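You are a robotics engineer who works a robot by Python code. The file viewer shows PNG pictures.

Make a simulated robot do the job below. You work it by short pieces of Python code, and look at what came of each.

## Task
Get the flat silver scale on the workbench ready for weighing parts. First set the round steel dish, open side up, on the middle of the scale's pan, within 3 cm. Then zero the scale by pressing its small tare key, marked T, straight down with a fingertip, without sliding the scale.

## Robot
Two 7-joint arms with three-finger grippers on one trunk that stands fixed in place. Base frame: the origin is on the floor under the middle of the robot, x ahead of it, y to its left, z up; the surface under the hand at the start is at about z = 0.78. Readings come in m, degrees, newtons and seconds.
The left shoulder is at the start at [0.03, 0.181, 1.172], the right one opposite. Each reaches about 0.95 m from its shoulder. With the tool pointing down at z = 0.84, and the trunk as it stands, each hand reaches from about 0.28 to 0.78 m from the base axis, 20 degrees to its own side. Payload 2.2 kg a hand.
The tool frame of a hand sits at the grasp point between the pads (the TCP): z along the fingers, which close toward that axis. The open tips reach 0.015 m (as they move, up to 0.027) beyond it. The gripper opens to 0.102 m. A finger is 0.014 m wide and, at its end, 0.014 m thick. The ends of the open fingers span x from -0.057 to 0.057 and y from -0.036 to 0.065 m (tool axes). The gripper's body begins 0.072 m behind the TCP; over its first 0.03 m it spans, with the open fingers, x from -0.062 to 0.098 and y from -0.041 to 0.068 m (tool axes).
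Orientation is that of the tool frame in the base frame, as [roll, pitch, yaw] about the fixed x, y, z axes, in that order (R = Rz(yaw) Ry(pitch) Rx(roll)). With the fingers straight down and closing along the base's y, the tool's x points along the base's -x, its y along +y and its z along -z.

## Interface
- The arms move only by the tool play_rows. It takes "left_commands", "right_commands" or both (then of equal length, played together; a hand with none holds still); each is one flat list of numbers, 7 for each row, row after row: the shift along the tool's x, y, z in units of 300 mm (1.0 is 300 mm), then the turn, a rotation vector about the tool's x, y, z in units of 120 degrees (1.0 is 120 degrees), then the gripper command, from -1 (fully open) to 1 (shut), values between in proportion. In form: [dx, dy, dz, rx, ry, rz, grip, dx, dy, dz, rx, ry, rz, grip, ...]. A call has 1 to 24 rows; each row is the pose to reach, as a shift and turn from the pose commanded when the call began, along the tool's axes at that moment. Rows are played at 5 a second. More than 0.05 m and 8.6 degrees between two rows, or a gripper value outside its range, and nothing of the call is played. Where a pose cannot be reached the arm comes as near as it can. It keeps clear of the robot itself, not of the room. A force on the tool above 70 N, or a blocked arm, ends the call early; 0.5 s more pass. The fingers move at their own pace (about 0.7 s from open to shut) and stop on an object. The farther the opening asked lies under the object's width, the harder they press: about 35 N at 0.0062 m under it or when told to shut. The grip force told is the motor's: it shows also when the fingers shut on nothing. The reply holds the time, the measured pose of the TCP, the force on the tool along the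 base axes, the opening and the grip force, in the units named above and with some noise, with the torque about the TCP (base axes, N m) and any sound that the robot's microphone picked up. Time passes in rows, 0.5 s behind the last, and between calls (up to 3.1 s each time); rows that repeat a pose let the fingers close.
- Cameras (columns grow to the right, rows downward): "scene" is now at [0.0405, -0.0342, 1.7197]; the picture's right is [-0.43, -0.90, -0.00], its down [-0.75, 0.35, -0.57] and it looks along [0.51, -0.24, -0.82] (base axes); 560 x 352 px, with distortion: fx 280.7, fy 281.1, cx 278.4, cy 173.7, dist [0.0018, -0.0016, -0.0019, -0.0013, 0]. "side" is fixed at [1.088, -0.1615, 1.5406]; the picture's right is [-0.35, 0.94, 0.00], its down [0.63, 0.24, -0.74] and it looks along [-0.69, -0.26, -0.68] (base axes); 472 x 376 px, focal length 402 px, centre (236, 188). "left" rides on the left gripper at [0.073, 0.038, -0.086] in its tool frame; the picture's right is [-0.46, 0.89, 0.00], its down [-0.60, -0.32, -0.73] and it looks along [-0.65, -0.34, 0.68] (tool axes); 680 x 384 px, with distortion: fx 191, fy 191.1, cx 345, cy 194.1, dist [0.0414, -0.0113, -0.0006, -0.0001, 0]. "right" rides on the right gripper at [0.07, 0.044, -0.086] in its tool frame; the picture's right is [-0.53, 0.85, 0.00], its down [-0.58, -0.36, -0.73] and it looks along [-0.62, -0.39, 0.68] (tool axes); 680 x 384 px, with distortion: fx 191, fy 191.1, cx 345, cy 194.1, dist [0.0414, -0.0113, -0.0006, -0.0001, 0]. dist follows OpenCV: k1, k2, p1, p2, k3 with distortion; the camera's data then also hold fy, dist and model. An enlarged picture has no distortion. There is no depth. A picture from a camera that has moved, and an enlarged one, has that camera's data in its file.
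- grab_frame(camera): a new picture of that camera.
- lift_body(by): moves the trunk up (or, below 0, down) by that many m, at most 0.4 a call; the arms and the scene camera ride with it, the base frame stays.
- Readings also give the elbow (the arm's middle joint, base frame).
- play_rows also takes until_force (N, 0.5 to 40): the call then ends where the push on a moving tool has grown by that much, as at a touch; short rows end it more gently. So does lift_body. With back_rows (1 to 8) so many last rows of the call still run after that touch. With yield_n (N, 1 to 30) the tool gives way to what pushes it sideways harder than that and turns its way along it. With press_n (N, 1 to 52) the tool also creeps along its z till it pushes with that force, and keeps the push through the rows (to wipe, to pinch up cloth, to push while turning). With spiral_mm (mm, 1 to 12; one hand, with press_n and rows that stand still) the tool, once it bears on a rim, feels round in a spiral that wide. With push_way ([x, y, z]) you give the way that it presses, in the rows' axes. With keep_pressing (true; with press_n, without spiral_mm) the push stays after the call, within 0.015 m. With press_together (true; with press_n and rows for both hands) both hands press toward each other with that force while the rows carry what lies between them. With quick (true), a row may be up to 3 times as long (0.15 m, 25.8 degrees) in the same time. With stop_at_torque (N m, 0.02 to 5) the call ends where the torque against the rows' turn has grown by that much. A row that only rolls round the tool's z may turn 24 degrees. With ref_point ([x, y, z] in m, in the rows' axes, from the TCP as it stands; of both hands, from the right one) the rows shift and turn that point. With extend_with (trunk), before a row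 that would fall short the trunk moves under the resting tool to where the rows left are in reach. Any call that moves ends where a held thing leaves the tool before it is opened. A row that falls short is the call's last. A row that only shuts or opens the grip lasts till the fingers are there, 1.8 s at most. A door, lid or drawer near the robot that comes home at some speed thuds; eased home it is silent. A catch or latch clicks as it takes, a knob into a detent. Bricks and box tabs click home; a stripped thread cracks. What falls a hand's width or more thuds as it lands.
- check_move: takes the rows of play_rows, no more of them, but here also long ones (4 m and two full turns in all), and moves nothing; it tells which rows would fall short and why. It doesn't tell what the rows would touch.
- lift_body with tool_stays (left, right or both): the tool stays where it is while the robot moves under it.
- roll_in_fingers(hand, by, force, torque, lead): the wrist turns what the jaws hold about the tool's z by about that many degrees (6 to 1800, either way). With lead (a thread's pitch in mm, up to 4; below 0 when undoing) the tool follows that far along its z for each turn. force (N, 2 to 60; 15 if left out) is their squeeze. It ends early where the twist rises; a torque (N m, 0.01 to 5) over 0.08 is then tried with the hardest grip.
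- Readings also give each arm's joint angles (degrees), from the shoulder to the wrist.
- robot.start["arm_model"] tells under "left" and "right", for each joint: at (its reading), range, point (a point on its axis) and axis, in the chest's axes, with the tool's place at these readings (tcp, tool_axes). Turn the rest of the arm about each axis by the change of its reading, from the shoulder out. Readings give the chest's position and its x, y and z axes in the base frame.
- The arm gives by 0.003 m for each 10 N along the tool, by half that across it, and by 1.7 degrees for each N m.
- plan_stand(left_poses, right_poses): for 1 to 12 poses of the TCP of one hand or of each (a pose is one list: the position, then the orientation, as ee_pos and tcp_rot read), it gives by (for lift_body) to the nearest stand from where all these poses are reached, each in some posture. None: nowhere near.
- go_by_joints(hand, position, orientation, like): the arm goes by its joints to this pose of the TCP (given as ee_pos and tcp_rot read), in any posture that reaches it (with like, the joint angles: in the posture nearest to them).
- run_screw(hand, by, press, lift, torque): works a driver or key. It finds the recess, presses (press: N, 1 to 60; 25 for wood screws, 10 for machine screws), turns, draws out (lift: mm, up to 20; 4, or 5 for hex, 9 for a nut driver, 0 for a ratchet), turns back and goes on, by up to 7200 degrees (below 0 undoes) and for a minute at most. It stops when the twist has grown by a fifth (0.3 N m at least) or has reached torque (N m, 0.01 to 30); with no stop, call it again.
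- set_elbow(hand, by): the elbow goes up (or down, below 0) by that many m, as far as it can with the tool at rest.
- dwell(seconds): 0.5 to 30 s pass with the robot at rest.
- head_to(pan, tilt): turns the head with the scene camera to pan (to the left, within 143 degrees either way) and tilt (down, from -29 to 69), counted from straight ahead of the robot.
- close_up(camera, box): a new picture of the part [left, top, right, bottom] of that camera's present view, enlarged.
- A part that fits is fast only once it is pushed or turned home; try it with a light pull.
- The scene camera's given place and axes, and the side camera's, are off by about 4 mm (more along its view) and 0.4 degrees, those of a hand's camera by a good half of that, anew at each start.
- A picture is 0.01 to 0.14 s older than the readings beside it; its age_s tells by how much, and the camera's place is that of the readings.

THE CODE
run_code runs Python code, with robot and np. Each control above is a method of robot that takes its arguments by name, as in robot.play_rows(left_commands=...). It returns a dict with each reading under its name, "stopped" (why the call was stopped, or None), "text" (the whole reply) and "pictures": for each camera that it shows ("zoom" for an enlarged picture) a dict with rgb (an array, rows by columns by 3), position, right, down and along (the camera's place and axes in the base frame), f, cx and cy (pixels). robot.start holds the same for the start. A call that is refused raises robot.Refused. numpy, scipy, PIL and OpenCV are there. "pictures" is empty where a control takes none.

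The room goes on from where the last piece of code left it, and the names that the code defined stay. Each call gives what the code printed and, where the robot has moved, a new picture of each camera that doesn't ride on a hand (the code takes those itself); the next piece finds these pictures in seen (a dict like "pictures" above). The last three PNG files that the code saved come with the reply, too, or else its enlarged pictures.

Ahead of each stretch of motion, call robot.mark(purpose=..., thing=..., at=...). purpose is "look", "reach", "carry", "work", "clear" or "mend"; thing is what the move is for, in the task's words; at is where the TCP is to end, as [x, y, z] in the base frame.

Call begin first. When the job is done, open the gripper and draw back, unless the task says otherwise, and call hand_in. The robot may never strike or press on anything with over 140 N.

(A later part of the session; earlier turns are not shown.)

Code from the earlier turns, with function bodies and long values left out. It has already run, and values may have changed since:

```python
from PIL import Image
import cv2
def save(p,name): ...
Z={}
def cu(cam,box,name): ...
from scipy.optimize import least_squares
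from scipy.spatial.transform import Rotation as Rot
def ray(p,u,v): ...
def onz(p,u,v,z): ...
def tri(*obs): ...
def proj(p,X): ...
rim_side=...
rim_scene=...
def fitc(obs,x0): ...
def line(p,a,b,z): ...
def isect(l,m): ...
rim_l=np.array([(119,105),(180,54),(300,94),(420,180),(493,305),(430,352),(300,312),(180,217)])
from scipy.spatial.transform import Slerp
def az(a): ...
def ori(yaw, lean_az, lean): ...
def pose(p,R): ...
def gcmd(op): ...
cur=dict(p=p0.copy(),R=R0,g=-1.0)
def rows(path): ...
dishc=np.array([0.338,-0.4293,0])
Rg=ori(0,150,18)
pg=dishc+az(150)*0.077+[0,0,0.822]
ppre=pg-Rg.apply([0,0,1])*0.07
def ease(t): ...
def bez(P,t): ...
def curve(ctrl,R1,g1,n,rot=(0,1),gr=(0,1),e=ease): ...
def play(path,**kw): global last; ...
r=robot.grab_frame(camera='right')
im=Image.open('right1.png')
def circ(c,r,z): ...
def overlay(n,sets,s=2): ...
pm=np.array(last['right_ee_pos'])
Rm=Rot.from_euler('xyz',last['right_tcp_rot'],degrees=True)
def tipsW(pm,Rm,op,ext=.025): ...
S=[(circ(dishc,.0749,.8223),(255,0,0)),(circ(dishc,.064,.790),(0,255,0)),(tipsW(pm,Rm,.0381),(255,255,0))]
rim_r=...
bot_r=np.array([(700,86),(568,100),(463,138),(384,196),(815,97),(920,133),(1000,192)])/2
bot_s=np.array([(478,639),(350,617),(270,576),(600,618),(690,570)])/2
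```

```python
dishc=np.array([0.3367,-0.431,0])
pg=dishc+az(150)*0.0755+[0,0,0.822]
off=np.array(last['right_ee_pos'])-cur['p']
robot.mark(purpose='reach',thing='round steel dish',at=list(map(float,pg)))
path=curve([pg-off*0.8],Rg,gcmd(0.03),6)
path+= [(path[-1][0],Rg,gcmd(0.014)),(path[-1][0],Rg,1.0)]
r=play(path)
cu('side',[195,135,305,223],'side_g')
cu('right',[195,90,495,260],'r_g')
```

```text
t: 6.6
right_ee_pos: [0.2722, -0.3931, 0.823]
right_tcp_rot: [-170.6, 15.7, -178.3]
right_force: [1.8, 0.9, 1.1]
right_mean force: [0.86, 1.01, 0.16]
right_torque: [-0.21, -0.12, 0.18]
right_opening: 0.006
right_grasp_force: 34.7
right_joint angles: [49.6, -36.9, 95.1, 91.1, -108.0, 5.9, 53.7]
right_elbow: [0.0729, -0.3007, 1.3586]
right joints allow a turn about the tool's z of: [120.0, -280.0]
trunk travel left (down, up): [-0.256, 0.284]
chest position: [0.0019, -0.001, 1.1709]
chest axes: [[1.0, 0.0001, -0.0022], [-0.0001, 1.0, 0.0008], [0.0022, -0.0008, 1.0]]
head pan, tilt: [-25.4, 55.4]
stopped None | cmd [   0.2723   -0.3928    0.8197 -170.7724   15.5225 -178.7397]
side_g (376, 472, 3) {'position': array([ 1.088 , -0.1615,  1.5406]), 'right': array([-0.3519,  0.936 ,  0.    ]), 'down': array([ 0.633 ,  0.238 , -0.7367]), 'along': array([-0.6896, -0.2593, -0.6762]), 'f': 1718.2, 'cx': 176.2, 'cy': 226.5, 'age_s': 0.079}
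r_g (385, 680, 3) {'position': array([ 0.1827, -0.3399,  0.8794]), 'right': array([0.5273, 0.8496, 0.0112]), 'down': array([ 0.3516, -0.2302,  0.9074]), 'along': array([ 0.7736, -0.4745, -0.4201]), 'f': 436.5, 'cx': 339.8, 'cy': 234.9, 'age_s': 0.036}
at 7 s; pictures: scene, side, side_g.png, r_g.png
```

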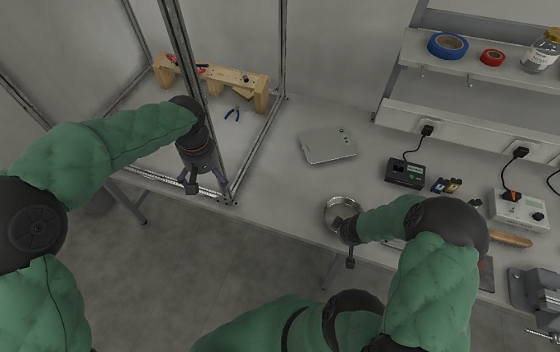

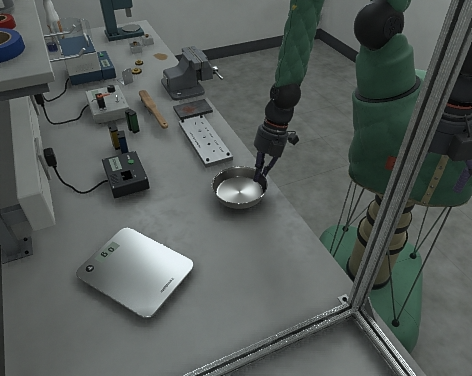

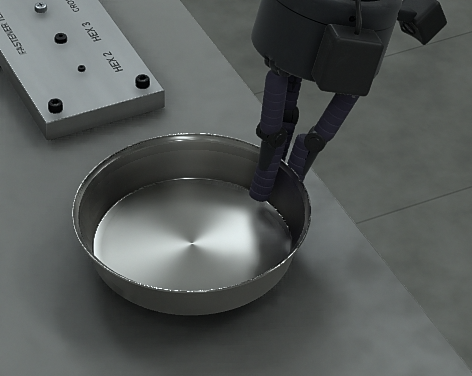

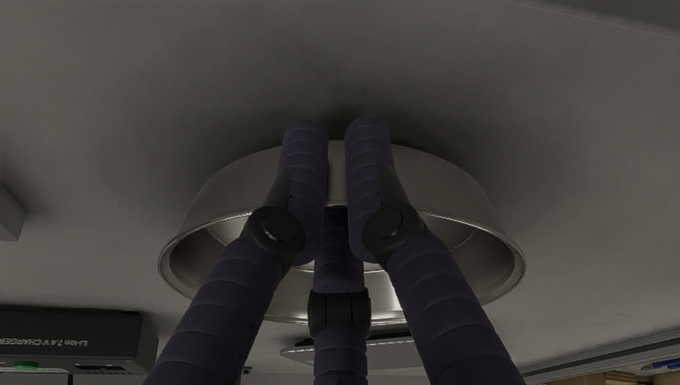

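```python
print(onz(Z['side_g'],192.5,243,.7915))
S=[(circ(dishc,.0743,.820),(255,0,0)),(circ(dishc,.0628,.7896),(0,255,0))]
overlay('side_g',S)
cu('scene',[280,0,520,170],'scene_shelf')
cu('side',[0,0,300,300],'side_shelf')
```

```text
[ 0.335  -0.4335  0.7915]
scene_shelf (350, 560, 3) {'position': array([ 0.0393, -0.0324,  1.7198]), 'right': array([-0.4284, -0.9036,  0.0002]), 'down': array([-0.745 ,  0.3531, -0.5659]), 'along': array([ 0.5113, -0.2426, -0.8244]), 'f': 579.4, 'cx': 28.2, 'cy': 356.7, 'age_s': 0.044}
side_shelf (376, 472, 3) {'position': array([ 1.088 , -0.1615,  1.5406]), 'right': array([-0.3519,  0.936 ,  0.    ]), 'down': array([ 0.633 ,  0.238 , -0.7367]), 'along': array([-0.6896, -0.2593, -0.6762]), 'f': 504.0, 'cx': 295.8, 'cy': 235.6, 'age_s': 0.079}
at 7 s; pictures: side_g_o.png, scene_shelf.png, side_shelf.png
```

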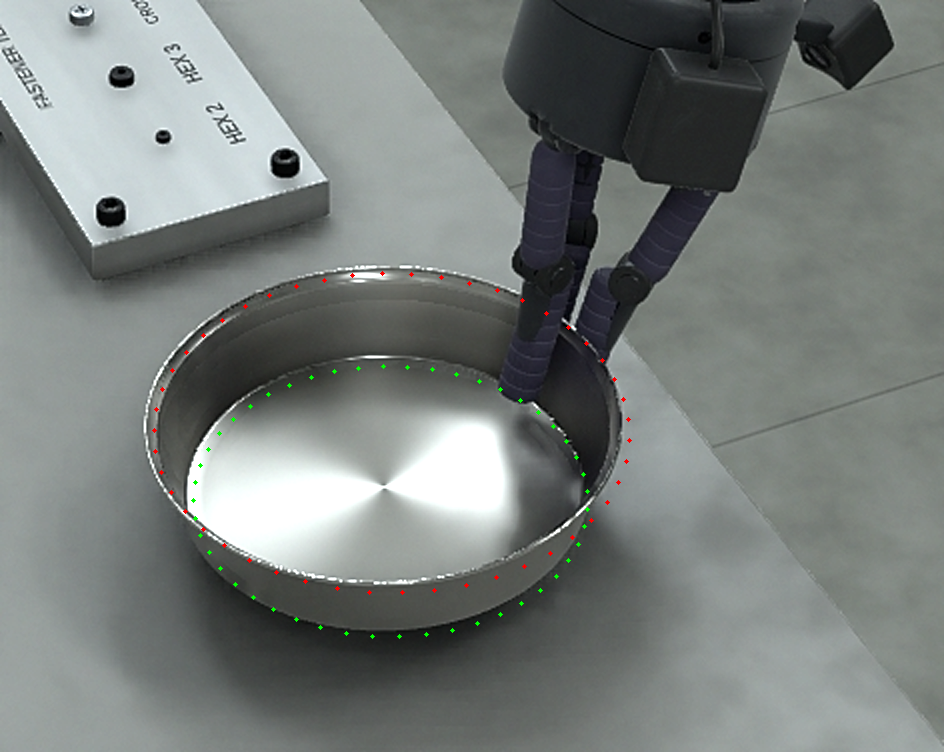

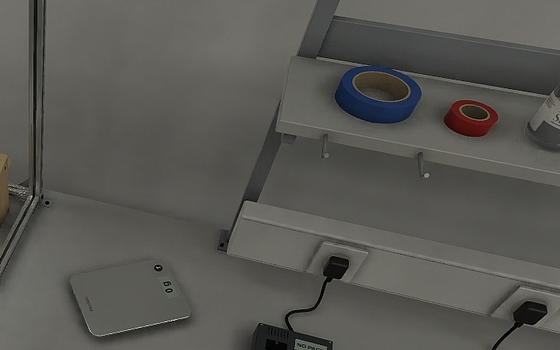

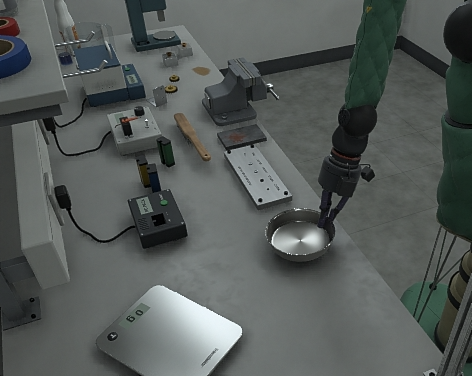

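```python
print('hook',tri((Z['scene_shelf'],325,154),(Z['side_shelf'],104,62)))
pp=np.array([0.598,-0.512,0.839])
path=curve([cur['p']+[0,0,0.10],pp+[-0.03,0.01,0.085],pp+[0,0,0.017]],Rg,1.0,15)
c=robot.check_move(right_commands=rows(path))['text'];print(c)
if c.startswith('every'):
    robot.mark(purpose='carry',thing='round steel dish',at=list(map(float,pp)))
    r=play(path)
    cu('side',[65,200,215,320],'side_h')
    cu('right',[195,90,495,260],'r_h')
    cu('scene',[280,110,380,175],'scene_h')
```

```text
hook (array([ 0.4867, -0.7037,  1.2124]), [np.float64(0.00017890499695579412), np.float64(0.00017890499695585047)])
every row is in reach
t: 10.2
right_ee_pos: [0.5963, -0.5112, 0.8584]
right_tcp_rot: [-171.0, 15.4, -178.8]
right_force: [0.8, -0.3, -3.8]
right_torque: [0.09, 0.15, 0.0]
right_opening: 0.0052
right_grasp_force: 34.8
right_joint angles: [31.4, 46.6, 4.5, 80.7, -39.9, 23.9, -0.9]
right_elbow: [0.2887, -0.4042, 1.3203]
right joints allow a turn about the tool's z of: [180.0, -170.0]
trunk travel left (down, up): [-0.256, 0.284]
chest position: [0.005, -0.0036, 1.1699]
chest axes: [[1.0, 0.0, -0.0037], [0.0, 1.0, 0.002], [0.0037, -0.002, 1.0]]
head pan, tilt: [-25.4, 55.4]
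stopped None | cmd [   0.598    -0.512     0.856  -170.7724   15.5225 -178.7397]
side_h (376, 472, 3) {'position': array([ 1.088 , -0.1615,  1.5406]), 'right': array([-0.3519,  0.936 ,  0.    ]), 'down': array([ 0.633 ,  0.238 , -0.7367]), 'along': array([-0.6896, -0.2593, -0.6762]), 'f': 1260.0, 'cx': 536.8, 'cy': -37.6, 'age_s': 0.078}
r_h (385, 680, 3) {'position': array([ 0.5082, -0.4559,  0.9147]), 'right': array([0.532 , 0.8466, 0.0159]), 'down': array([ 0.3534, -0.239 ,  0.9044]), 'along': array([ 0.7695, -0.4756, -0.4263]), 'f': 436.5, 'cx': 339.8, 'cy': 234.9, 'age_s': 0.034}
scene_h (350, 560, 3) {'position': array([ 0.0417, -0.0345,  1.7191]), 'right': array([-0.4285, -0.9035, -0.0002]), 'down': array([-0.7458,  0.3538, -0.5645]), 'along': array([ 0.5101, -0.2417, -0.8255]), 'f': 1513.4, 'cx': 1.6, 'cy': 342.3, 'age_s': 0.043}
at 10 s; pictures: scene, side, side_h.png, r_h.png, scene_h.png
```

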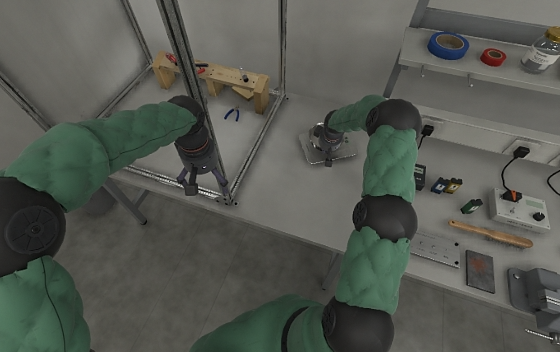

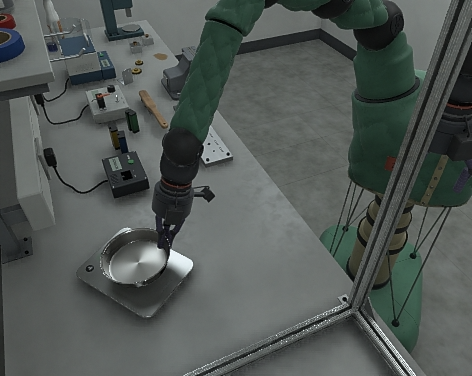

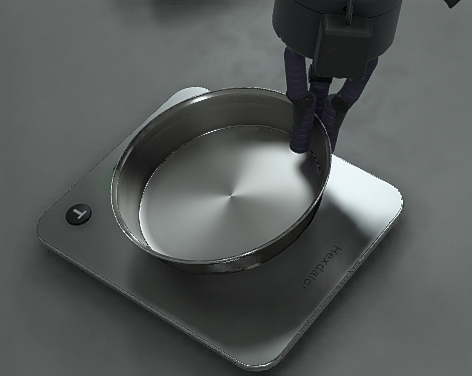

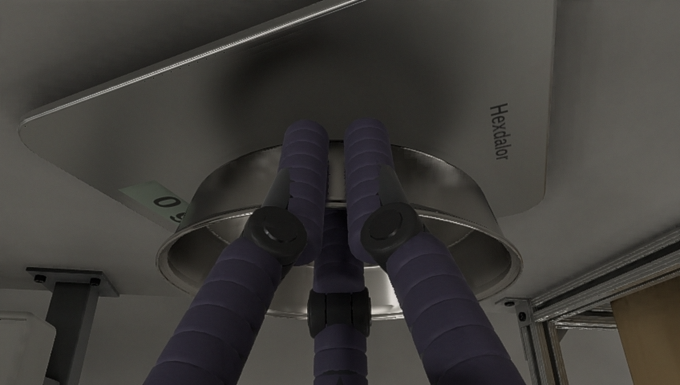

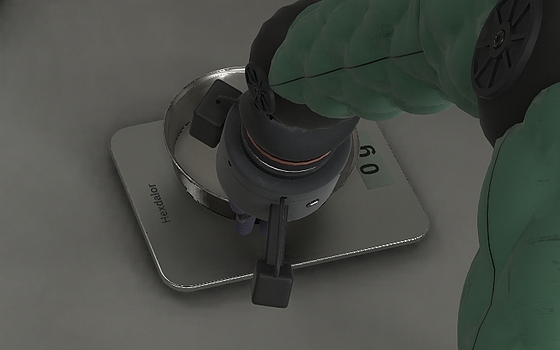

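```python
print('dish c',onz(Z['side_h'],231,198,.825))
print('disp inner corner',tri((Z['side_scale'],186,103),(Z['r_h'],154,181)))
print('disp outer corner',tri((Z['side_scale'],161.5,89),(Z['r_h'],117,189)))
print('H',tri((Z['side_scale'],362.5,213),(Z['r_h'],500,105)))
```

```text
dish c [ 0.6609 -0.5501  0.825 ]
disp inner corner (array([ 0.6159, -0.631 ,  0.7974]), [np.float64(0.0009067415140699923), np.float64(0.0009067415140701192)])
disp outer corner (array([ 0.611 , -0.6544,  0.7968]), [np.float64(0.0011820484226819027), np.float64(0.001182048422682021)])
H (array([ 0.6541, -0.4724,  0.7979]), [np.float64(0.0006308766789317903), np.float64(0.0006308766789318896)])
at 10 s; pictures: none, as the robot has not moved
```

```python
robot.mark(purpose='carry',thing='round steel dish',at=[0.5955,-0.5132,0.836])
r=play(curve([cur['p']+[-0.001,-0.003,-0.032]],Rg,1.0,8,e=lambda t:t),until_force=3.0)
cu('side',[65,200,215,320],'side_h')
cu('right',[195,90,495,260],'r_h')
cu('scene',[280,110,380,175],'scene_h')
```

```text
t: 12.1
right_ee_pos: [0.596, -0.5136, 0.8419]
right_tcp_rot: [-170.6, 15.8, -178.6]
right_force: [0.5, -0.2, -2.1]
right_torque: [0.03, 0.1, 0.01]
right_opening: 0.0052
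right_grasp_force: 34.4
right_joint angles: [32.1, 47.9, 5.5, 79.5, -42.2, 22.3, 0.9]
right_elbow: [0.298, -0.4075, 1.3087]
right joints allow a turn about the tool's z of: [180.0, -170.0]
trunk travel left (down, up): [-0.256, 0.284]
chest position: [0.0048, -0.0036, 1.1698]
chest axes: [[1.0, -0.0001, -0.0035], [0.0001, 1.0, 0.0019], [0.0035, -0.0019, 1.0]]
head pan, tilt: [-25.4, 55.4]
stopped in row 7 (right hand): the force on the tool changed by as much as was asked; the commanded pose now lies on the row's line, as far along as the tool got
stopped stopped in row 7 (right hand): the force on the tool changed by as much as was asked; the commanded pose now lies on the row's line, as far along as the tool got | cmd [   0.596    -0.5136    0.8419 -170.6      15.8    -178.6   ]
side_h (376, 472, 3) {'position': array([ 1.088 , -0.1615,  1.5406]), 'right': array([-0.3519,  0.936 ,  0.    ]), 'down': array([ 0.633 ,  0.238 , -0.7367]), 'along': array([-0.6896, -0.2593, -0.6762]), 'f': 1260.0, 'cx': 536.8, 'cy': -37.6, 'age_s': 0.08}
r_h (385, 680, 3) {'position': array([ 0.507 , -0.4597,  0.8983]), 'right': array([0.5306, 0.8474, 0.014 ]), 'down': array([ 0.3469, -0.2322,  0.9087]), 'along': array([ 0.7734, -0.4773, -0.4173]), 'f': 436.5, 'cx': 339.8, 'cy': 234.9, 'age_s': 0.037}
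scene_h (350, 560, 3) {'position': array([ 0.0415, -0.0344,  1.7191]), 'right': array([-0.4286, -0.9035, -0.0002]), 'down': array([-0.7457,  0.3539, -0.5646]), 'along': array([ 0.5102, -0.2418, -0.8254]), 'f': 1513.4, 'cx': 1.6, 'cy': 342.3, 'age_s': 0.045}
at 12 s; pictures: scene, side, side_h.png, r_h.png, scene_h.png
```

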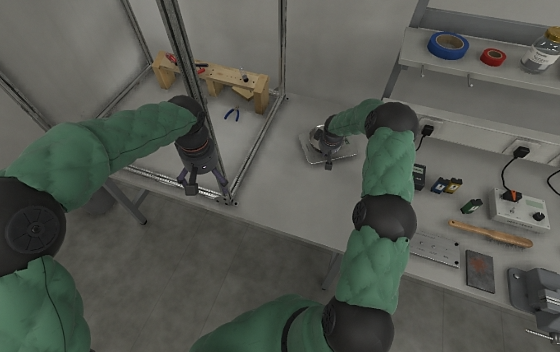

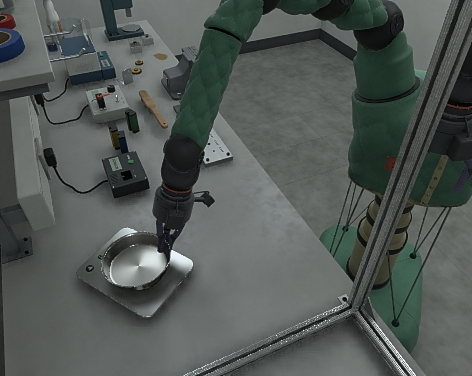

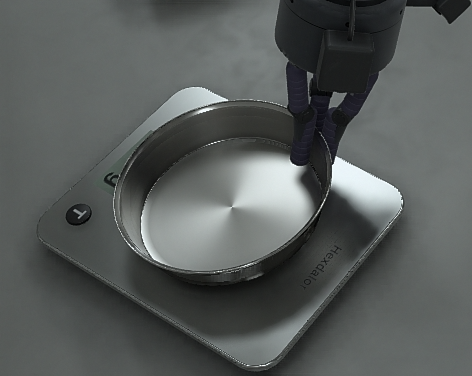

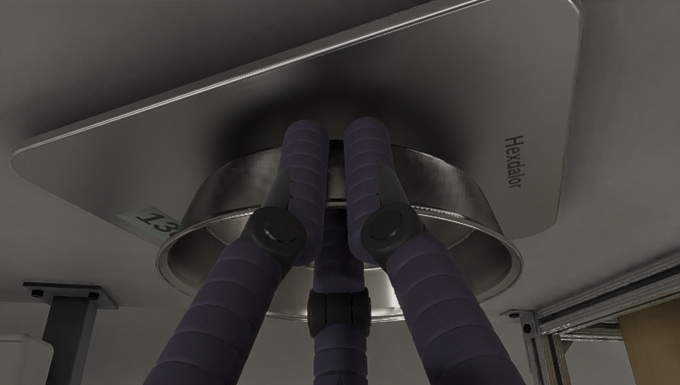

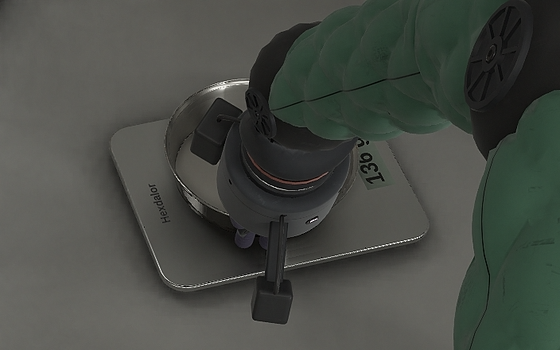

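```python
cur['R']=Rg
q=cur['p']+[0,0,-0.003]
up=q-Rg.apply([0,0,0.048])
robot.mark(purpose='clear',thing='round steel dish',at=list(map(float,up)))
path=[(q+[0,0,.001],Rg,1.0),(q,Rg,gcmd(0.012)),(q,Rg,gcmd(0.028))]+[(q+(up-q)*ease(i/4),Rg,gcmd(0.028)) for i in range(1,5)]
r=play(path)
cu('side',[65,200,215,320],'side_h')
cu('right',[195,90,495,260],'r_h')
cu('scene',[280,110,380,175],'scene_h')
```

```text
t: 14.4
right_ee_pos: [0.583, -0.5042, 0.8836]
right_tcp_rot: [-170.6, 15.8, -178.6]
right_force: [-0.5, -0.8, 0.6]
right_torque: [0.02, -0.02, 0.02]
right_opening: 0.0266
right_grasp_force: 0.0
right_joint angles: [30.9, 41.1, 6.2, 85.0, -42.1, 23.3, 1.6]
right_elbow: [0.276, -0.4034, 1.3486]
right joints allow a turn about the tool's z of: [180.0, -170.0]
trunk travel left (down, up): [-0.256, 0.284]
chest position: [0.0046, -0.0034, 1.1699]
chest axes: [[1.0, 0.0, -0.0033], [0.0, 1.0, 0.0018], [0.0033, -0.0018, 1.0]]
head pan, tilt: [-25.4, 55.4]
stopped None | cmd [   0.5832   -0.5062    0.8846 -170.7724   15.5225 -178.7397]
side_h (376, 472, 3) {'position': array([ 1.088 , -0.1615,  1.5406]), 'right': array([-0.3519,  0.936 ,  0.    ]), 'down': array([ 0.633 ,  0.238 , -0.7367]), 'along': array([-0.6896, -0.2593, -0.6762]), 'f': 1260.0, 'cx': 536.8, 'cy': -37.6, 'age_s': 0.093}
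r_h (385, 680, 3) {'position': array([ 0.4933, -0.4503,  0.9401]), 'right': array([0.5314, 0.847 , 0.0123]), 'down': array([ 0.3485, -0.2317,  0.9082]), 'along': array([ 0.7722, -0.4784, -0.4183]), 'f': 436.5, 'cx': 339.8, 'cy': 234.9, 'age_s': 0.049}
scene_h (350, 560, 3) {'position': array([ 0.0412, -0.0341,  1.7191]), 'right': array([-0.4285, -0.9035, -0.0002]), 'down': array([-0.7456,  0.3537, -0.5648]), 'along': array([ 0.5104, -0.2419, -0.8252]), 'f': 1513.4, 'cx': 1.6, 'cy': 342.3, 'age_s': 0.024}
at 14 s; pictures: scene, side, side_h.png, r_h.png, scene_h.png
```

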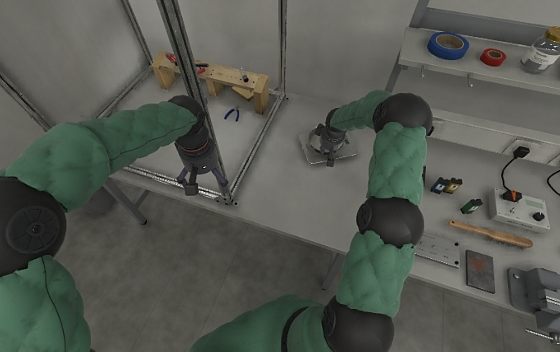

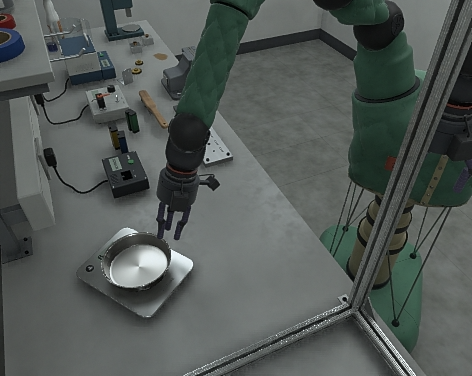

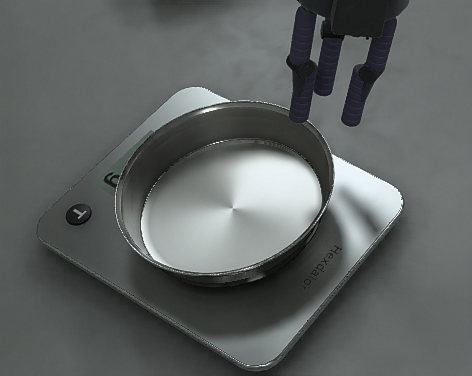

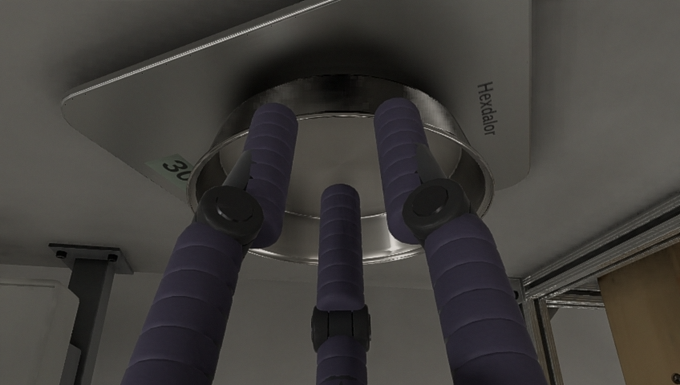

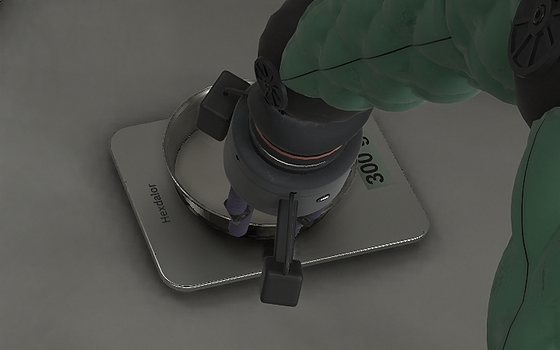

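```python
dc=onz(Z['side_h'],232,207.5,.807); print('dish',dc, 'scale c (side)',[0.6587,-0.5634])
key=onz(Z['side_scale'],84,179,0.7995); print('key',key)
Rk=ori(54,144,33)
tipl=np.array([0,0.0145,0.026])   # lowest edge of the lowest finger, tool axes
pk=key-Rk.apply(tipl)
ph=pk+[0,0,0.015]
path=curve([cur['p']+[0.03,-0.07,0.0],ph+[-0.012,0.0,0.06],ph],Rk,1.0,13,rot=(0,1),gr=(0,0.4))
print(robot.check_move(right_commands=rows(path+[(pk-[0,0,.008],Rk,1.0)]))['text'])
# crude hand model
pts=[]
for a in np.radians(np.arange(0,360,15)):
    for z in np.linspace(-.015,.027,5): pts.append([.016*np.cos(a),.016*np.sin(a),z])
    for z,rr in [(-.02,.03),(-.045,.035),(-.072,.045)]: pts.append([rr*np.cos(a),rr*np.sin(a),z])
for x in np.linspace(-.062,.098,9):
    for y in np.linspace(-.041,.068,7): pts.append([x,y,-.072])
pts=np.array(pts)
Rp=cur['R']
for p_,R_,g in path+[(pk-[0,0,.004],Rk,1.0)]:
    W=p_+R_.apply(pts); dr=np.maximum(np.linalg.norm(W[:,:2]-dc[:2],axis=1)-.075,0); dz=np.maximum(W[:,2]-.836,0)
    print(p_,round(np.hypot(dr,dz).min(),4),round(np.degrees((Rp.inv()*R_).magnitude()),1)); Rp=R_
```

```text
dish [ 0.6571 -0.5549  0.807 ] scale c (side) [0.6587, -0.5634]
key [ 0.6963 -0.6586  0.7995]
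every row is in reach
[ 0.5844 -0.509   0.8846] 0.0229 0.8
[ 0.5881 -0.5171  0.8847] 0.0203 2.4
[ 0.5945 -0.5299  0.8851] 0.0184 3.9
[ 0.6037 -0.5464  0.886 ] 0.0191 5.1
[ 0.6154 -0.5654  0.887 ] 0.0199 6.0
[ 0.6291 -0.5857  0.8876] 0.0204 6.6
[ 0.644 -0.606  0.887] 0.0198 6.8
[ 0.6593 -0.6249  0.8842] 0.0168 6.6
[ 0.6736 -0.6408  0.8778] 0.0142 6.0
[ 0.6848 -0.6515  0.8674] 0.0209 5.1
[ 0.6914 -0.6563  0.8556] 0.021 3.9
[ 0.694  -0.6574  0.8472] 0.0124 2.4
[ 0.6947 -0.6574  0.8442] 0.0094 0.8
[ 0.6947 -0.6574  0.8252] 0.0 0.0
at 14 s; pictures: scene, side
```

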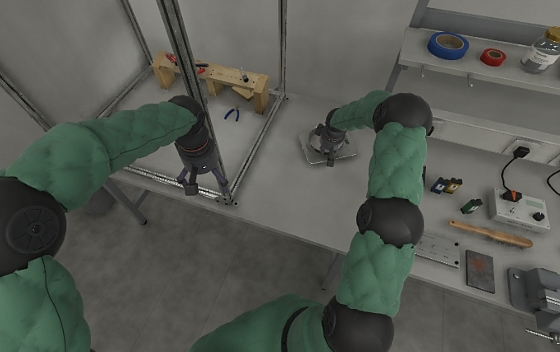

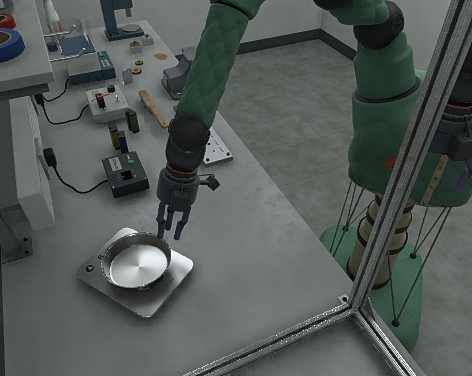

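```python
pm=np.array([0.2722,-0.3931,0.823]);Rm=Rot.from_euler('xyz',[-170.6,15.7,-178.3],degrees=True)
for a,b in [((314.5,141.5),(392,232)),((271,134),(340,315))]:
    X,e=tri((Z['side_g'],*a),(Z['r_g'],*b)); L=Rm.inv().apply(X-pm); print(L,np.hypot(*L[:2]),e)
def handmodel(op=0.0):
    r0=op/2+.008; S=[]
    for a in np.radians([90,210,330]):
        u=np.array([np.cos(a),np.sin(a),0]); z=np.array([0,0,1.])
        for t in np.linspace(-.02,.022,8): S.append(np.r_[u*r0+z*t,.008])
        k=u*(r0+.0105)+z*-.018; S.append(np.r_[k,.0115])
        for t in np.linspace(0,1,5): S.append(np.r_[k*(1-t)+(u*(r0+.004)+z*.005)*t,.007])
        for t in np.linspace(0,1,8): S.append(np.r_[k*(1-t)+(u*.036+z*-.07)*t,.0095])
    for x in np.linspace(-.062,.098,9):
        for y in np.linspace(-.041,.068,7):
            if y<.046 or x>.04: S.append([x,y,-.072,0])
    return np.array(S)
HM=handmodel()
def clear(p_,R_):
    W=p_+R_.apply(HM[:,:3]); dr=np.maximum(np.linalg.norm(W[:,:2]-dc[:2],axis=1)-.075,0); dz=np.maximum(W[:,2]-.836,0); d=np.hypot(dr,dz)-HM[:,3]; return round(d.min(),4),int(d.argmin())
for la,lean,dy in [(144,33,0),(144,33,25),(155,33,0),(155,33,20),(160,33,15),(160,35,15),(165,35,0),(165,35,15),(165,38,15),(170,38,10),(175,40,0)]:
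    R_=ori(la-90+dy,la,lean); dn=R_.inv().apply([0,0,-1]); dn[2]=0; dn/=np.linalg.norm(dn)
    tl=np.array([0,.008,.026])+dn*.0065; p_=key-R_.apply(tl)
    print(la,lean,dy,clear(p_-[0,0,.003],R_),robot.check_move(right_commands=rows([(p_+[0,0,.04],R_,1),(p_+[0.004,-0.003,-.012],R_,1)]))['text'][:110])
```

```text
[ 0.0027  0.014  -0.0185] 0.014237061234753639 [np.float64(7.012987563318321e-05), np.float64(7.01298756331822e-05)]
[-0.0158 -0.0116 -0.0216] 0.01962391089761011 [np.float64(7.981591106365679e-05), np.float64(7.981591106363998e-05)]
144 33 0 (np.float64(-0.0019), 16) every row is in reach
144 33 25 (np.float64(0.0034), 16) every row is in reach
155 33 0 (np.float64(0.0036), 16) every row is in reach
155 33 20 (np.float64(0.0048), 30) every row is in reach
160 33 15 (np.float64(0.0061), 30) every row is in reach
160 35 15 (np.float64(0.0049), 30) every row is in reach
165 35 0 (np.float64(0.009), 16) every row is in reach
165 35 15 (np.float64(0.0045), 30) every row is in reach
165 38 15 (np.float64(0.0029), 30) every row is in reach
170 38 10 (np.float64(0.0048), 30) every row is in reach
175 40 0 (np.float64(0.0081), 30) every row is in reach
at 14 s; pictures: scene, side
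```

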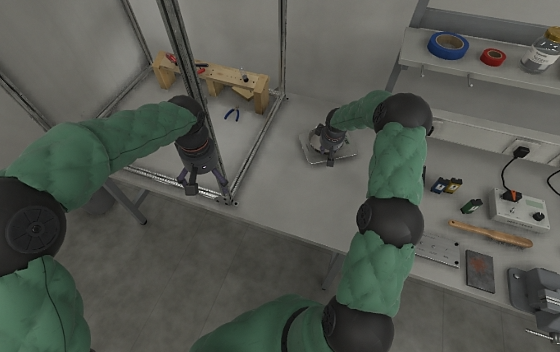

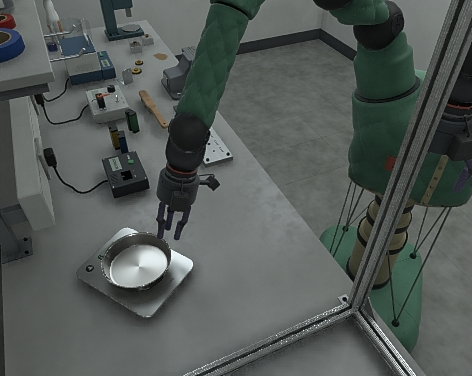

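```python
Rk=ori(75,165,34)
pk=key-Rk.apply(tipl); ph=pk+[0,0,0.013]
path=curve([cur['p']+[0.025,-0.075,0.0],ph+[-0.014,-0.006,0.055],ph],Rk,1.0,15,rot=(0,1),gr=(0,0.4))
cl=[clear(p_,R_)[0] for p_,R_,g in path]; print(np.array(cl),clear(pk-[0,0,.003],Rk))
c=robot.check_move(right_commands=rows(path+[(pk+[0.003,-0.003,-.010],Rk,1.0)]))['text']; print(c)
if c.startswith('every') and min(cl)>0.011:
    robot.mark(purpose='reach',thing='tare key',at=list(map(float,ph)))
    r=play(path)
    cu('side',[60,220,140,284],'side_k')
    cu('right',[270,110,420,195],'r_k')
    cu('scene',[300,95,390,152],'scene_k')
```

```text
[0.0198 0.0186 0.0184 0.0186 0.0189 0.0191 0.0188 0.0177 0.0151 0.0128
 0.018  0.0218 0.0172 0.0142 0.0132] (np.float64(0.0093), 16)
every row is in reach
t: 18.5
right_ee_pos: [0.6937, -0.6569, 0.8419]
right_tcp_rot: [-145.8, 0.1, -104.7]
right_force: [-0.2, 0.3, 0.2]
right_torque: [0.0, 0.0, -0.01]
right_opening: 0.0
right_grasp_force: 35.2
right_joint angles: [40.7, 74.5, -9.2, 42.9, 4.7, 28.4, -125.4]
right_elbow: [0.3084, -0.4362, 1.1787]
right joints allow a turn about the tool's z of: [290.0, -40.0]
trunk travel left (down, up): [-0.256, 0.284]
chest position: [0.0048, -0.0038, 1.1699]
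chest axes: [[1.0, 0.0, -0.0035], [0.0, 1.0, 0.0021], [0.0035, -0.0021, 1.0]]
head pan, tilt: [-25.4, 55.4]
stopped None | cmd [   0.6939   -0.658     0.8422 -146.        0.     -105.    ]
side_k (376, 472, 3) {'position': array([ 1.088 , -0.1615,  1.5406]), 'right': array([-0.3519,  0.936 ,  0.    ]), 'down': array([ 0.633 ,  0.238 , -0.7367]), 'along': array([-0.6896, -0.2593, -0.6762]), 'f': 2362.5, 'cx': 1035.0, 'cy': -188.0, 'age_s': 0.108}
r_k (385, 680, 3) {'position': array([ 0.5923, -0.7032,  0.8889]), 'right': array([-0.5411,  0.6933, -0.476 ]), 'down': array([0.0388, 0.586 , 0.8093]), 'along': array([ 0.8401,  0.4195, -0.344 ]), 'f': 871.1, 'cx': 339.9, 'cy': 380.6, 'age_s': 0.031}
scene_k (350, 560, 3) {'position': array([ 0.0414, -0.0348,  1.7191]), 'right': array([-0.4285, -0.9035, -0.0004]), 'down': array([-0.7457,  0.3539, -0.5645]), 'along': array([ 0.5102, -0.2416, -0.8254]), 'f': 1727.4, 'cx': -130.2, 'cy': 482.7, 'age_s': 0.039}
at 19 s; pictures: scene, side, side_k.png, r_k.png, scene_k.png
```

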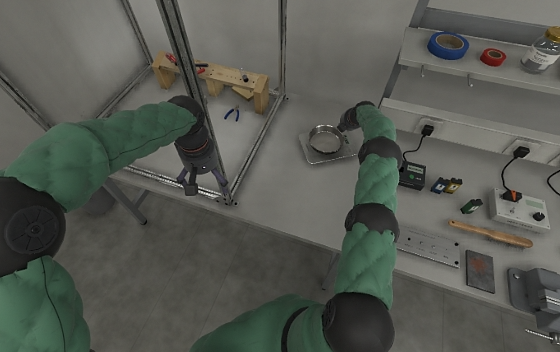

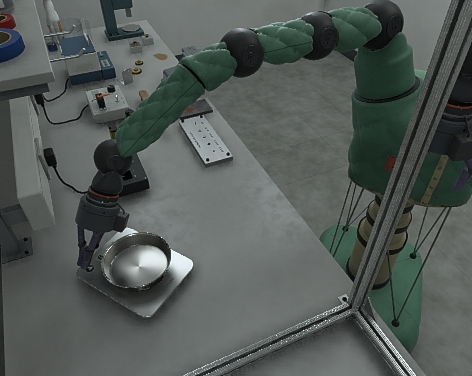

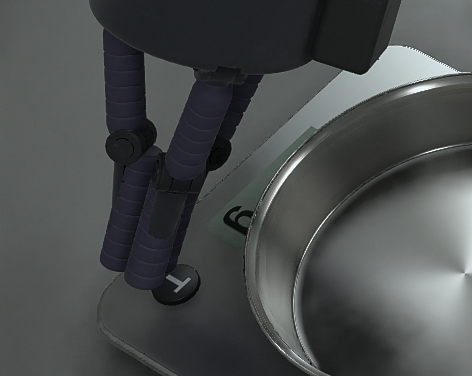

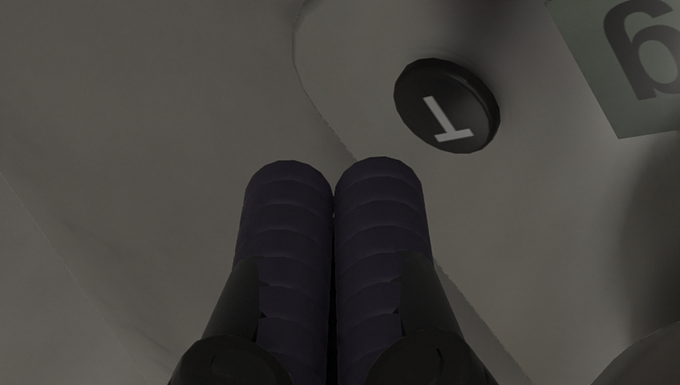

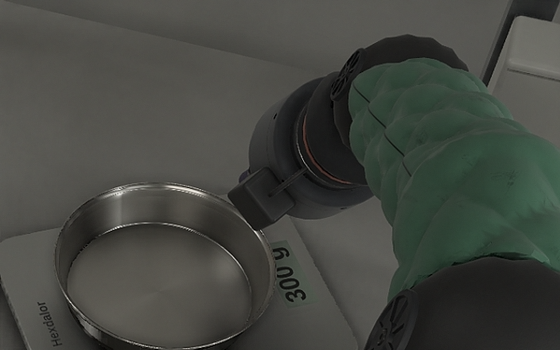

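```python
pm=np.array(last['right_ee_pos']);Rm=Rot.from_euler('xyz',last['right_tcp_rot'],degrees=True)
k2,e=tri((Z['side_k'],175.5,283),(Z['r_k'],442,110.5)); print('key',k2,e)
print('T stem end',tri((Z['side_k'],167,276),(Z['r_k'],428,97)),'junction',tri((Z['side_k'],182,286),(Z['r_k'],453,135)))
a=np.linspace(0,2*np.pi,16,endpoint=False)
rings=np.vstack([np.c_[.008*np.cos(b)+.007*np.cos(a),.008*np.sin(b)+.007*np.sin(a),np.full(16,.026)] for b in np.radians([90,210,330])])
tw=pm+Rm.apply(tipl); print('tip',tw)
S=[(pm+Rm.apply(rings),(255,255,0)),(np.array([tw-[0,0,d] for d in np.linspace(0,.014,8)]),(255,0,0)),(circ(k2,.01,k2[2]),(0,255,0))]
overlay('side_k',S);overlay('r_k',S)
```

```text
key [ 0.6964 -0.6592  0.7999] [np.float64(0.00057393320738859), np.float64(0.0005739332073881647)]
T stem end (array([ 0.6954, -0.663 ,  0.8012]), [np.float64(0.0003065857740148942), np.float64(0.0003065857740149052)]) junction (array([ 0.6972, -0.6552,  0.8009]), [np.float64(0.00042441793583841047), np.float64(0.0004244179358382476)])
tip [ 0.6962 -0.6575  0.8122]
at 19 s; pictures: side_k_o.png, r_k_o.png
```

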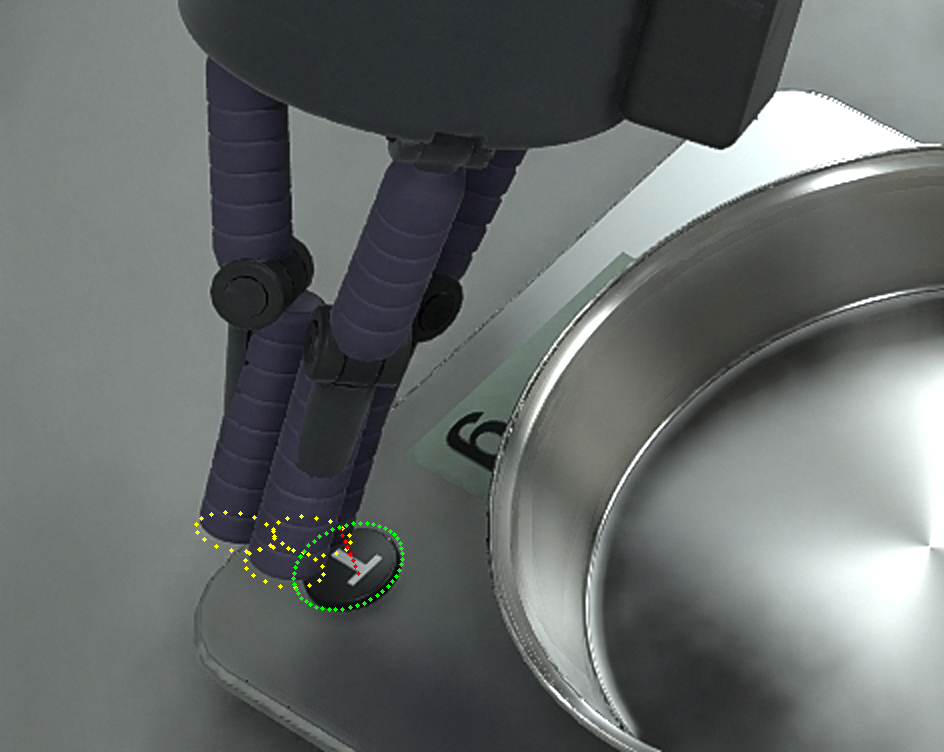

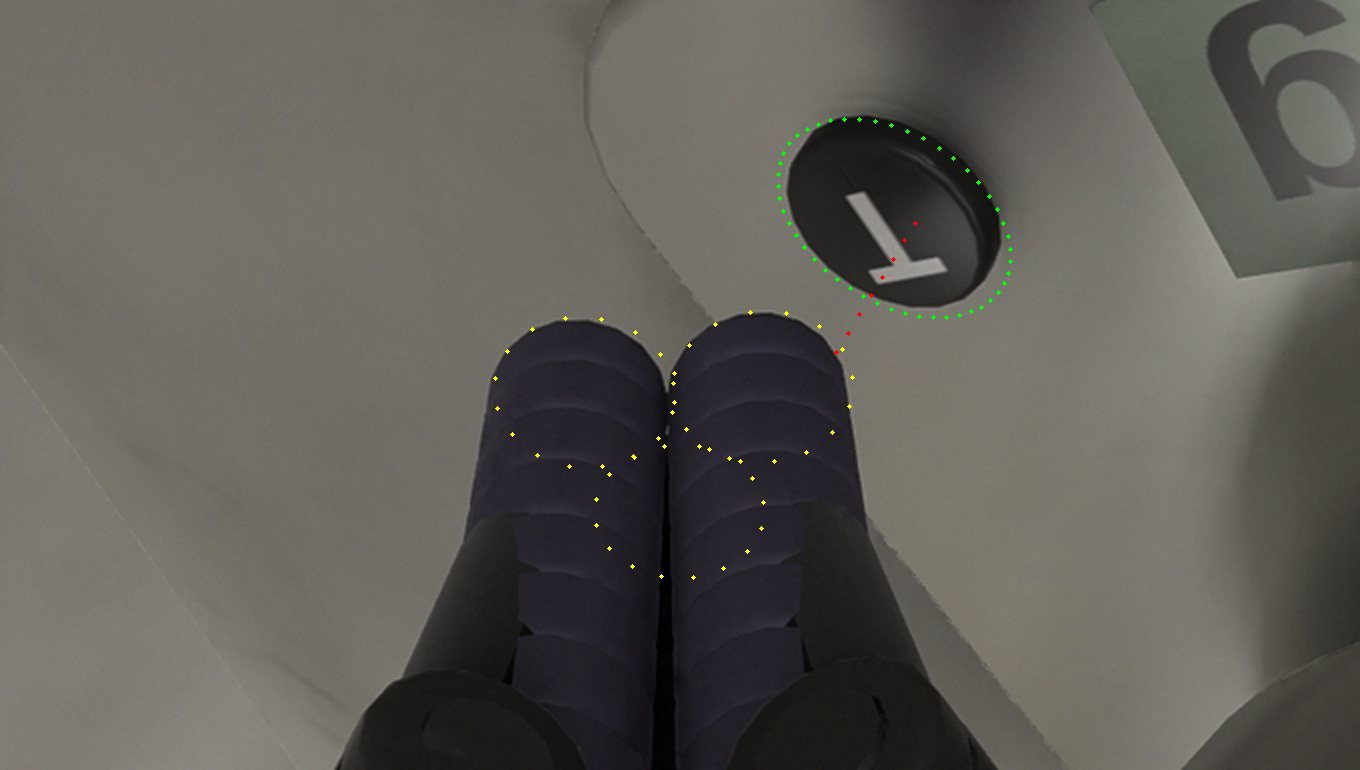

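```python
b=cur['p']+[0,-0.0015,0]
ds=[.003,.007,.0095]+list(.0095+.0013*np.arange(1,8))
ds+= [ds[-1]-.006,ds[-1]-.018]
path=[(b-[0,0,d],Rk,1.0) for d in ds]
robot.mark(purpose='work',thing='tare key',at=list(map(float,b-[0,0,.014])))
r=play(path,until_force=5.0,back_rows=2)
cu('side',[60,220,140,284],'side_k2')
cu('right',[270,60,520,200],'r_k2')
cu('scene',[290,105,390,170],'scene_k2')
```

```text
t: 21.9
right_ee_pos: [0.6943, -0.6566, 0.8396]
right_tcp_rot: [-145.8, 0.1, -104.7]
right_force: [0.6, 0.6, 0.4]
right_torque: [0.0, -0.02, 0.02]
right_opening: 0.0
right_grasp_force: 34.9
right_joint angles: [40.8, 75.0, -9.0, 41.8, 4.7, 28.9, -125.4]
right_elbow: [0.3058, -0.4372, 1.1761]
right joints allow a turn about the tool's z of: [290.0, -40.0]
a touch in row 11; it went on from row 12
trunk travel left (down, up): [-0.256, 0.284]
chest position: [0.0047, -0.0037, 1.1699]
chest axes: [[1.0, 0.0, -0.0034], [0.0, 1.0, 0.002], [0.0034, -0.002, 1.0]]
head pan, tilt: [-25.4, 55.4]
heard: click
stopped None | cmd [   0.6939   -0.6595    0.8416 -146.        0.     -105.    ]
side_k2 (376, 472, 3) {'position': array([ 1.088 , -0.1615,  1.5406]), 'right': array([-0.3519,  0.936 ,  0.    ]), 'down': array([ 0.633 ,  0.238 , -0.7367]), 'along': array([-0.6896, -0.2593, -0.6762]), 'f': 2362.5, 'cx': 1035.0, 'cy': -188.0, 'age_s': 0.106}
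r_k2 (385, 680, 3) {'position': array([ 0.5946, -0.703 ,  0.8867]), 'right': array([-0.5389,  0.6956, -0.4751]), 'down': array([0.0411, 0.585 , 0.8099]), 'along': array([ 0.8414,  0.4169, -0.3438]), 'f': 529.8, 'cx': 206.7, 'cy': 366.4, 'age_s': 0.03}
scene_k2 (350, 560, 3) {'position': array([ 0.0413, -0.0346,  1.7191]), 'right': array([-0.4285, -0.9035, -0.0004]), 'down': array([-0.7456,  0.3539, -0.5646]), 'along': array([ 0.5103, -0.2417, -0.8253]), 'f': 1513.4, 'cx': -52.4, 'cy': 369.4, 'age_s': 0.038}
at 22 s; pictures: scene, side, side_k2.png, r_k2.png, scene_k2.png
```

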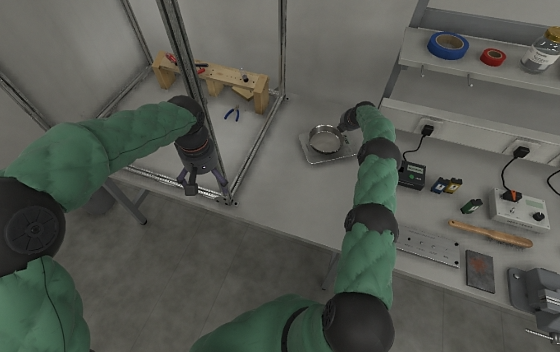

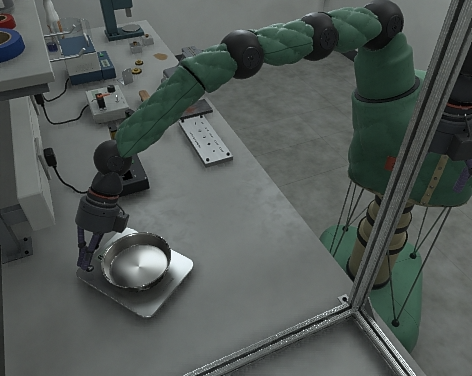

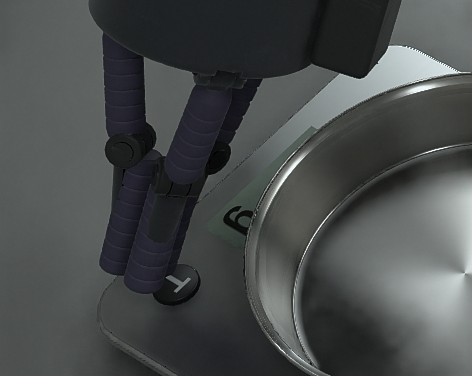

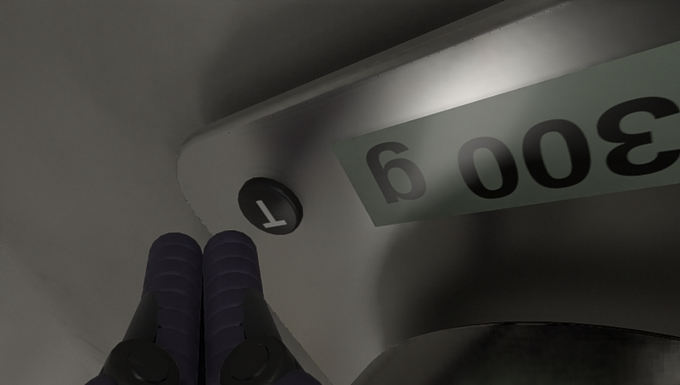

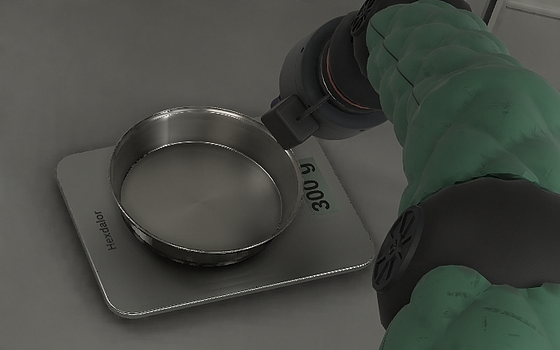

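```python
r=robot.dwell(seconds=1.5); print('\n'.join(l for l in r['text'].split('\n') if not l.startswith('left_')))
cu('right',[270,60,560,200],'r_k3')
```

```text
t: 23.4
right_ee_pos: [0.6945, -0.6569, 0.8396]
right_tcp_rot: [-145.8, 0.1, -104.7]
right_force: [0.2, -0.2, -0.2]
right_mean force: [-0.15, -0.04, -0.28]
right_torque: [-0.01, 0.03, 0.01]
right_opening: 0.0
right_grasp_force: 34.5
right_joint angles: [40.8, 75.0, -9.0, 41.8, 4.7, 28.9, -125.4]
right_elbow: [0.3058, -0.4372, 1.1761]
trunk travel left (down, up): [-0.256, 0.284]
chest position: [0.0048, -0.0038, 1.1699]
chest axes: [[1.0, 0.0, -0.0035], [0.0, 1.0, 0.0022], [0.0035, -0.0022, 1.0]]
head pan, tilt: [-25.4, 55.4]
r_k3 (385, 680, 3) {'position': array([ 0.5947, -0.7033,  0.8866]), 'right': array([-0.5387,  0.6956, -0.4752]), 'down': array([0.041 , 0.585 , 0.8099]), 'along': array([ 0.8415,  0.4168, -0.3437]), 'f': 459.4, 'cx': 179.2, 'cy': 343.0, 'age_s': 0.029}
at 23 s; pictures: scene, side, r_k3.png
```

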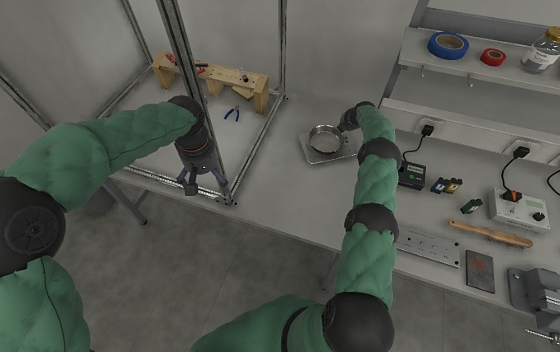

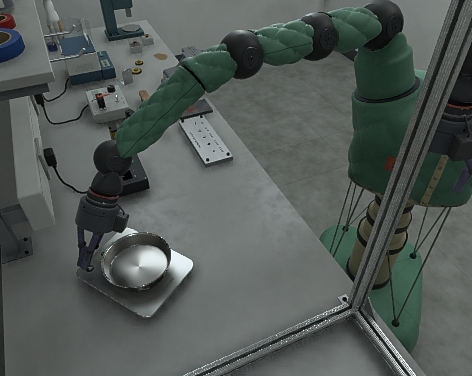

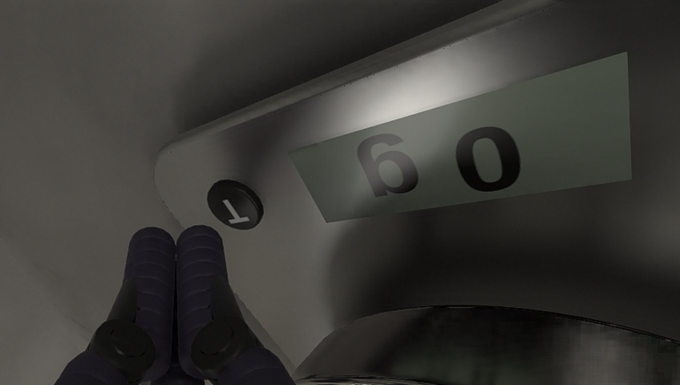

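```python
cur['p']=np.array(r['right_ee_pos'])
pe=np.array([0.56,-0.56,0.96])
path=curve([cur['p']+[-0.012,-0.004,0.10],pe],Rk,-1.0,9,gr=(0.45,1))
print([float(clear(p_,R_)[0]) for p_,R_,g in path])
c=robot.check_move(right_commands=rows(path))['text']; print(c)
if c.startswith('every'):
    robot.mark(purpose='clear',thing='tare key',at=list(map(float,pe)))
    r=play(path)
    cu('side',[65,215,205,327],'side_end')
    cu('scene',[290,115,370,175],'scene_end')
```

```text
[0.0145, 0.026, 0.0336, 0.0518, 0.0706, 0.0826, 0.0892, 0.0931, 0.0947]
every row is in reach
t: 26.0
right_ee_pos: [0.5596, -0.5592, 0.9595]
right_tcp_rot: [-146.1, 0.2, -104.7]
right_force: [-0.5, 0.6, -0.9]
right_torque: [-0.04, 0.02, 0.0]
right_opening: 0.0999
right_grasp_force: 0.0
right_joint angles: [39.4, 30.6, 3.8, 95.7, 11.3, 6.8, -131.5]
right_elbow: [0.2069, -0.4194, 1.3973]
right joints allow a turn about the tool's z of: [300.0, -40.0]
trunk travel left (down, up): [-0.256, 0.284]
chest position: [0.0038, -0.0024, 1.1699]
chest axes: [[1.0, 0.0, -0.003], [0.0, 1.0, 0.0019], [0.003, -0.0019, 1.0]]
head pan, tilt: [-25.4, 55.4]
stopped None | cmd [   0.56   -0.56    0.96 -146.      0.   -105.  ]
side_end (376, 472, 3) {'position': array([ 1.088 , -0.1615,  1.5406]), 'right': array([-0.3519,  0.936 ,  0.    ]), 'down': array([ 0.633 ,  0.238 , -0.7367]), 'along': array([-0.6896, -0.2593, -0.6762]), 'f': 1350.0, 'cx': 575.1, 'cy': -90.6, 'age_s': 0.071}
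scene_end (350, 560, 3) {'position': array([ 0.0406, -0.0343,  1.7191]), 'right': array([-0.4286, -0.9035, -0.0004]), 'down': array([-0.7454,  0.3538, -0.565 ]), 'along': array([ 0.5106, -0.2418, -0.8251]), 'f': 1639.8, 'cx': -21.7, 'cy': 341.8, 'age_s': 0.036}
at 26 s; pictures: scene, side, side_end.png, scene_end.png
```

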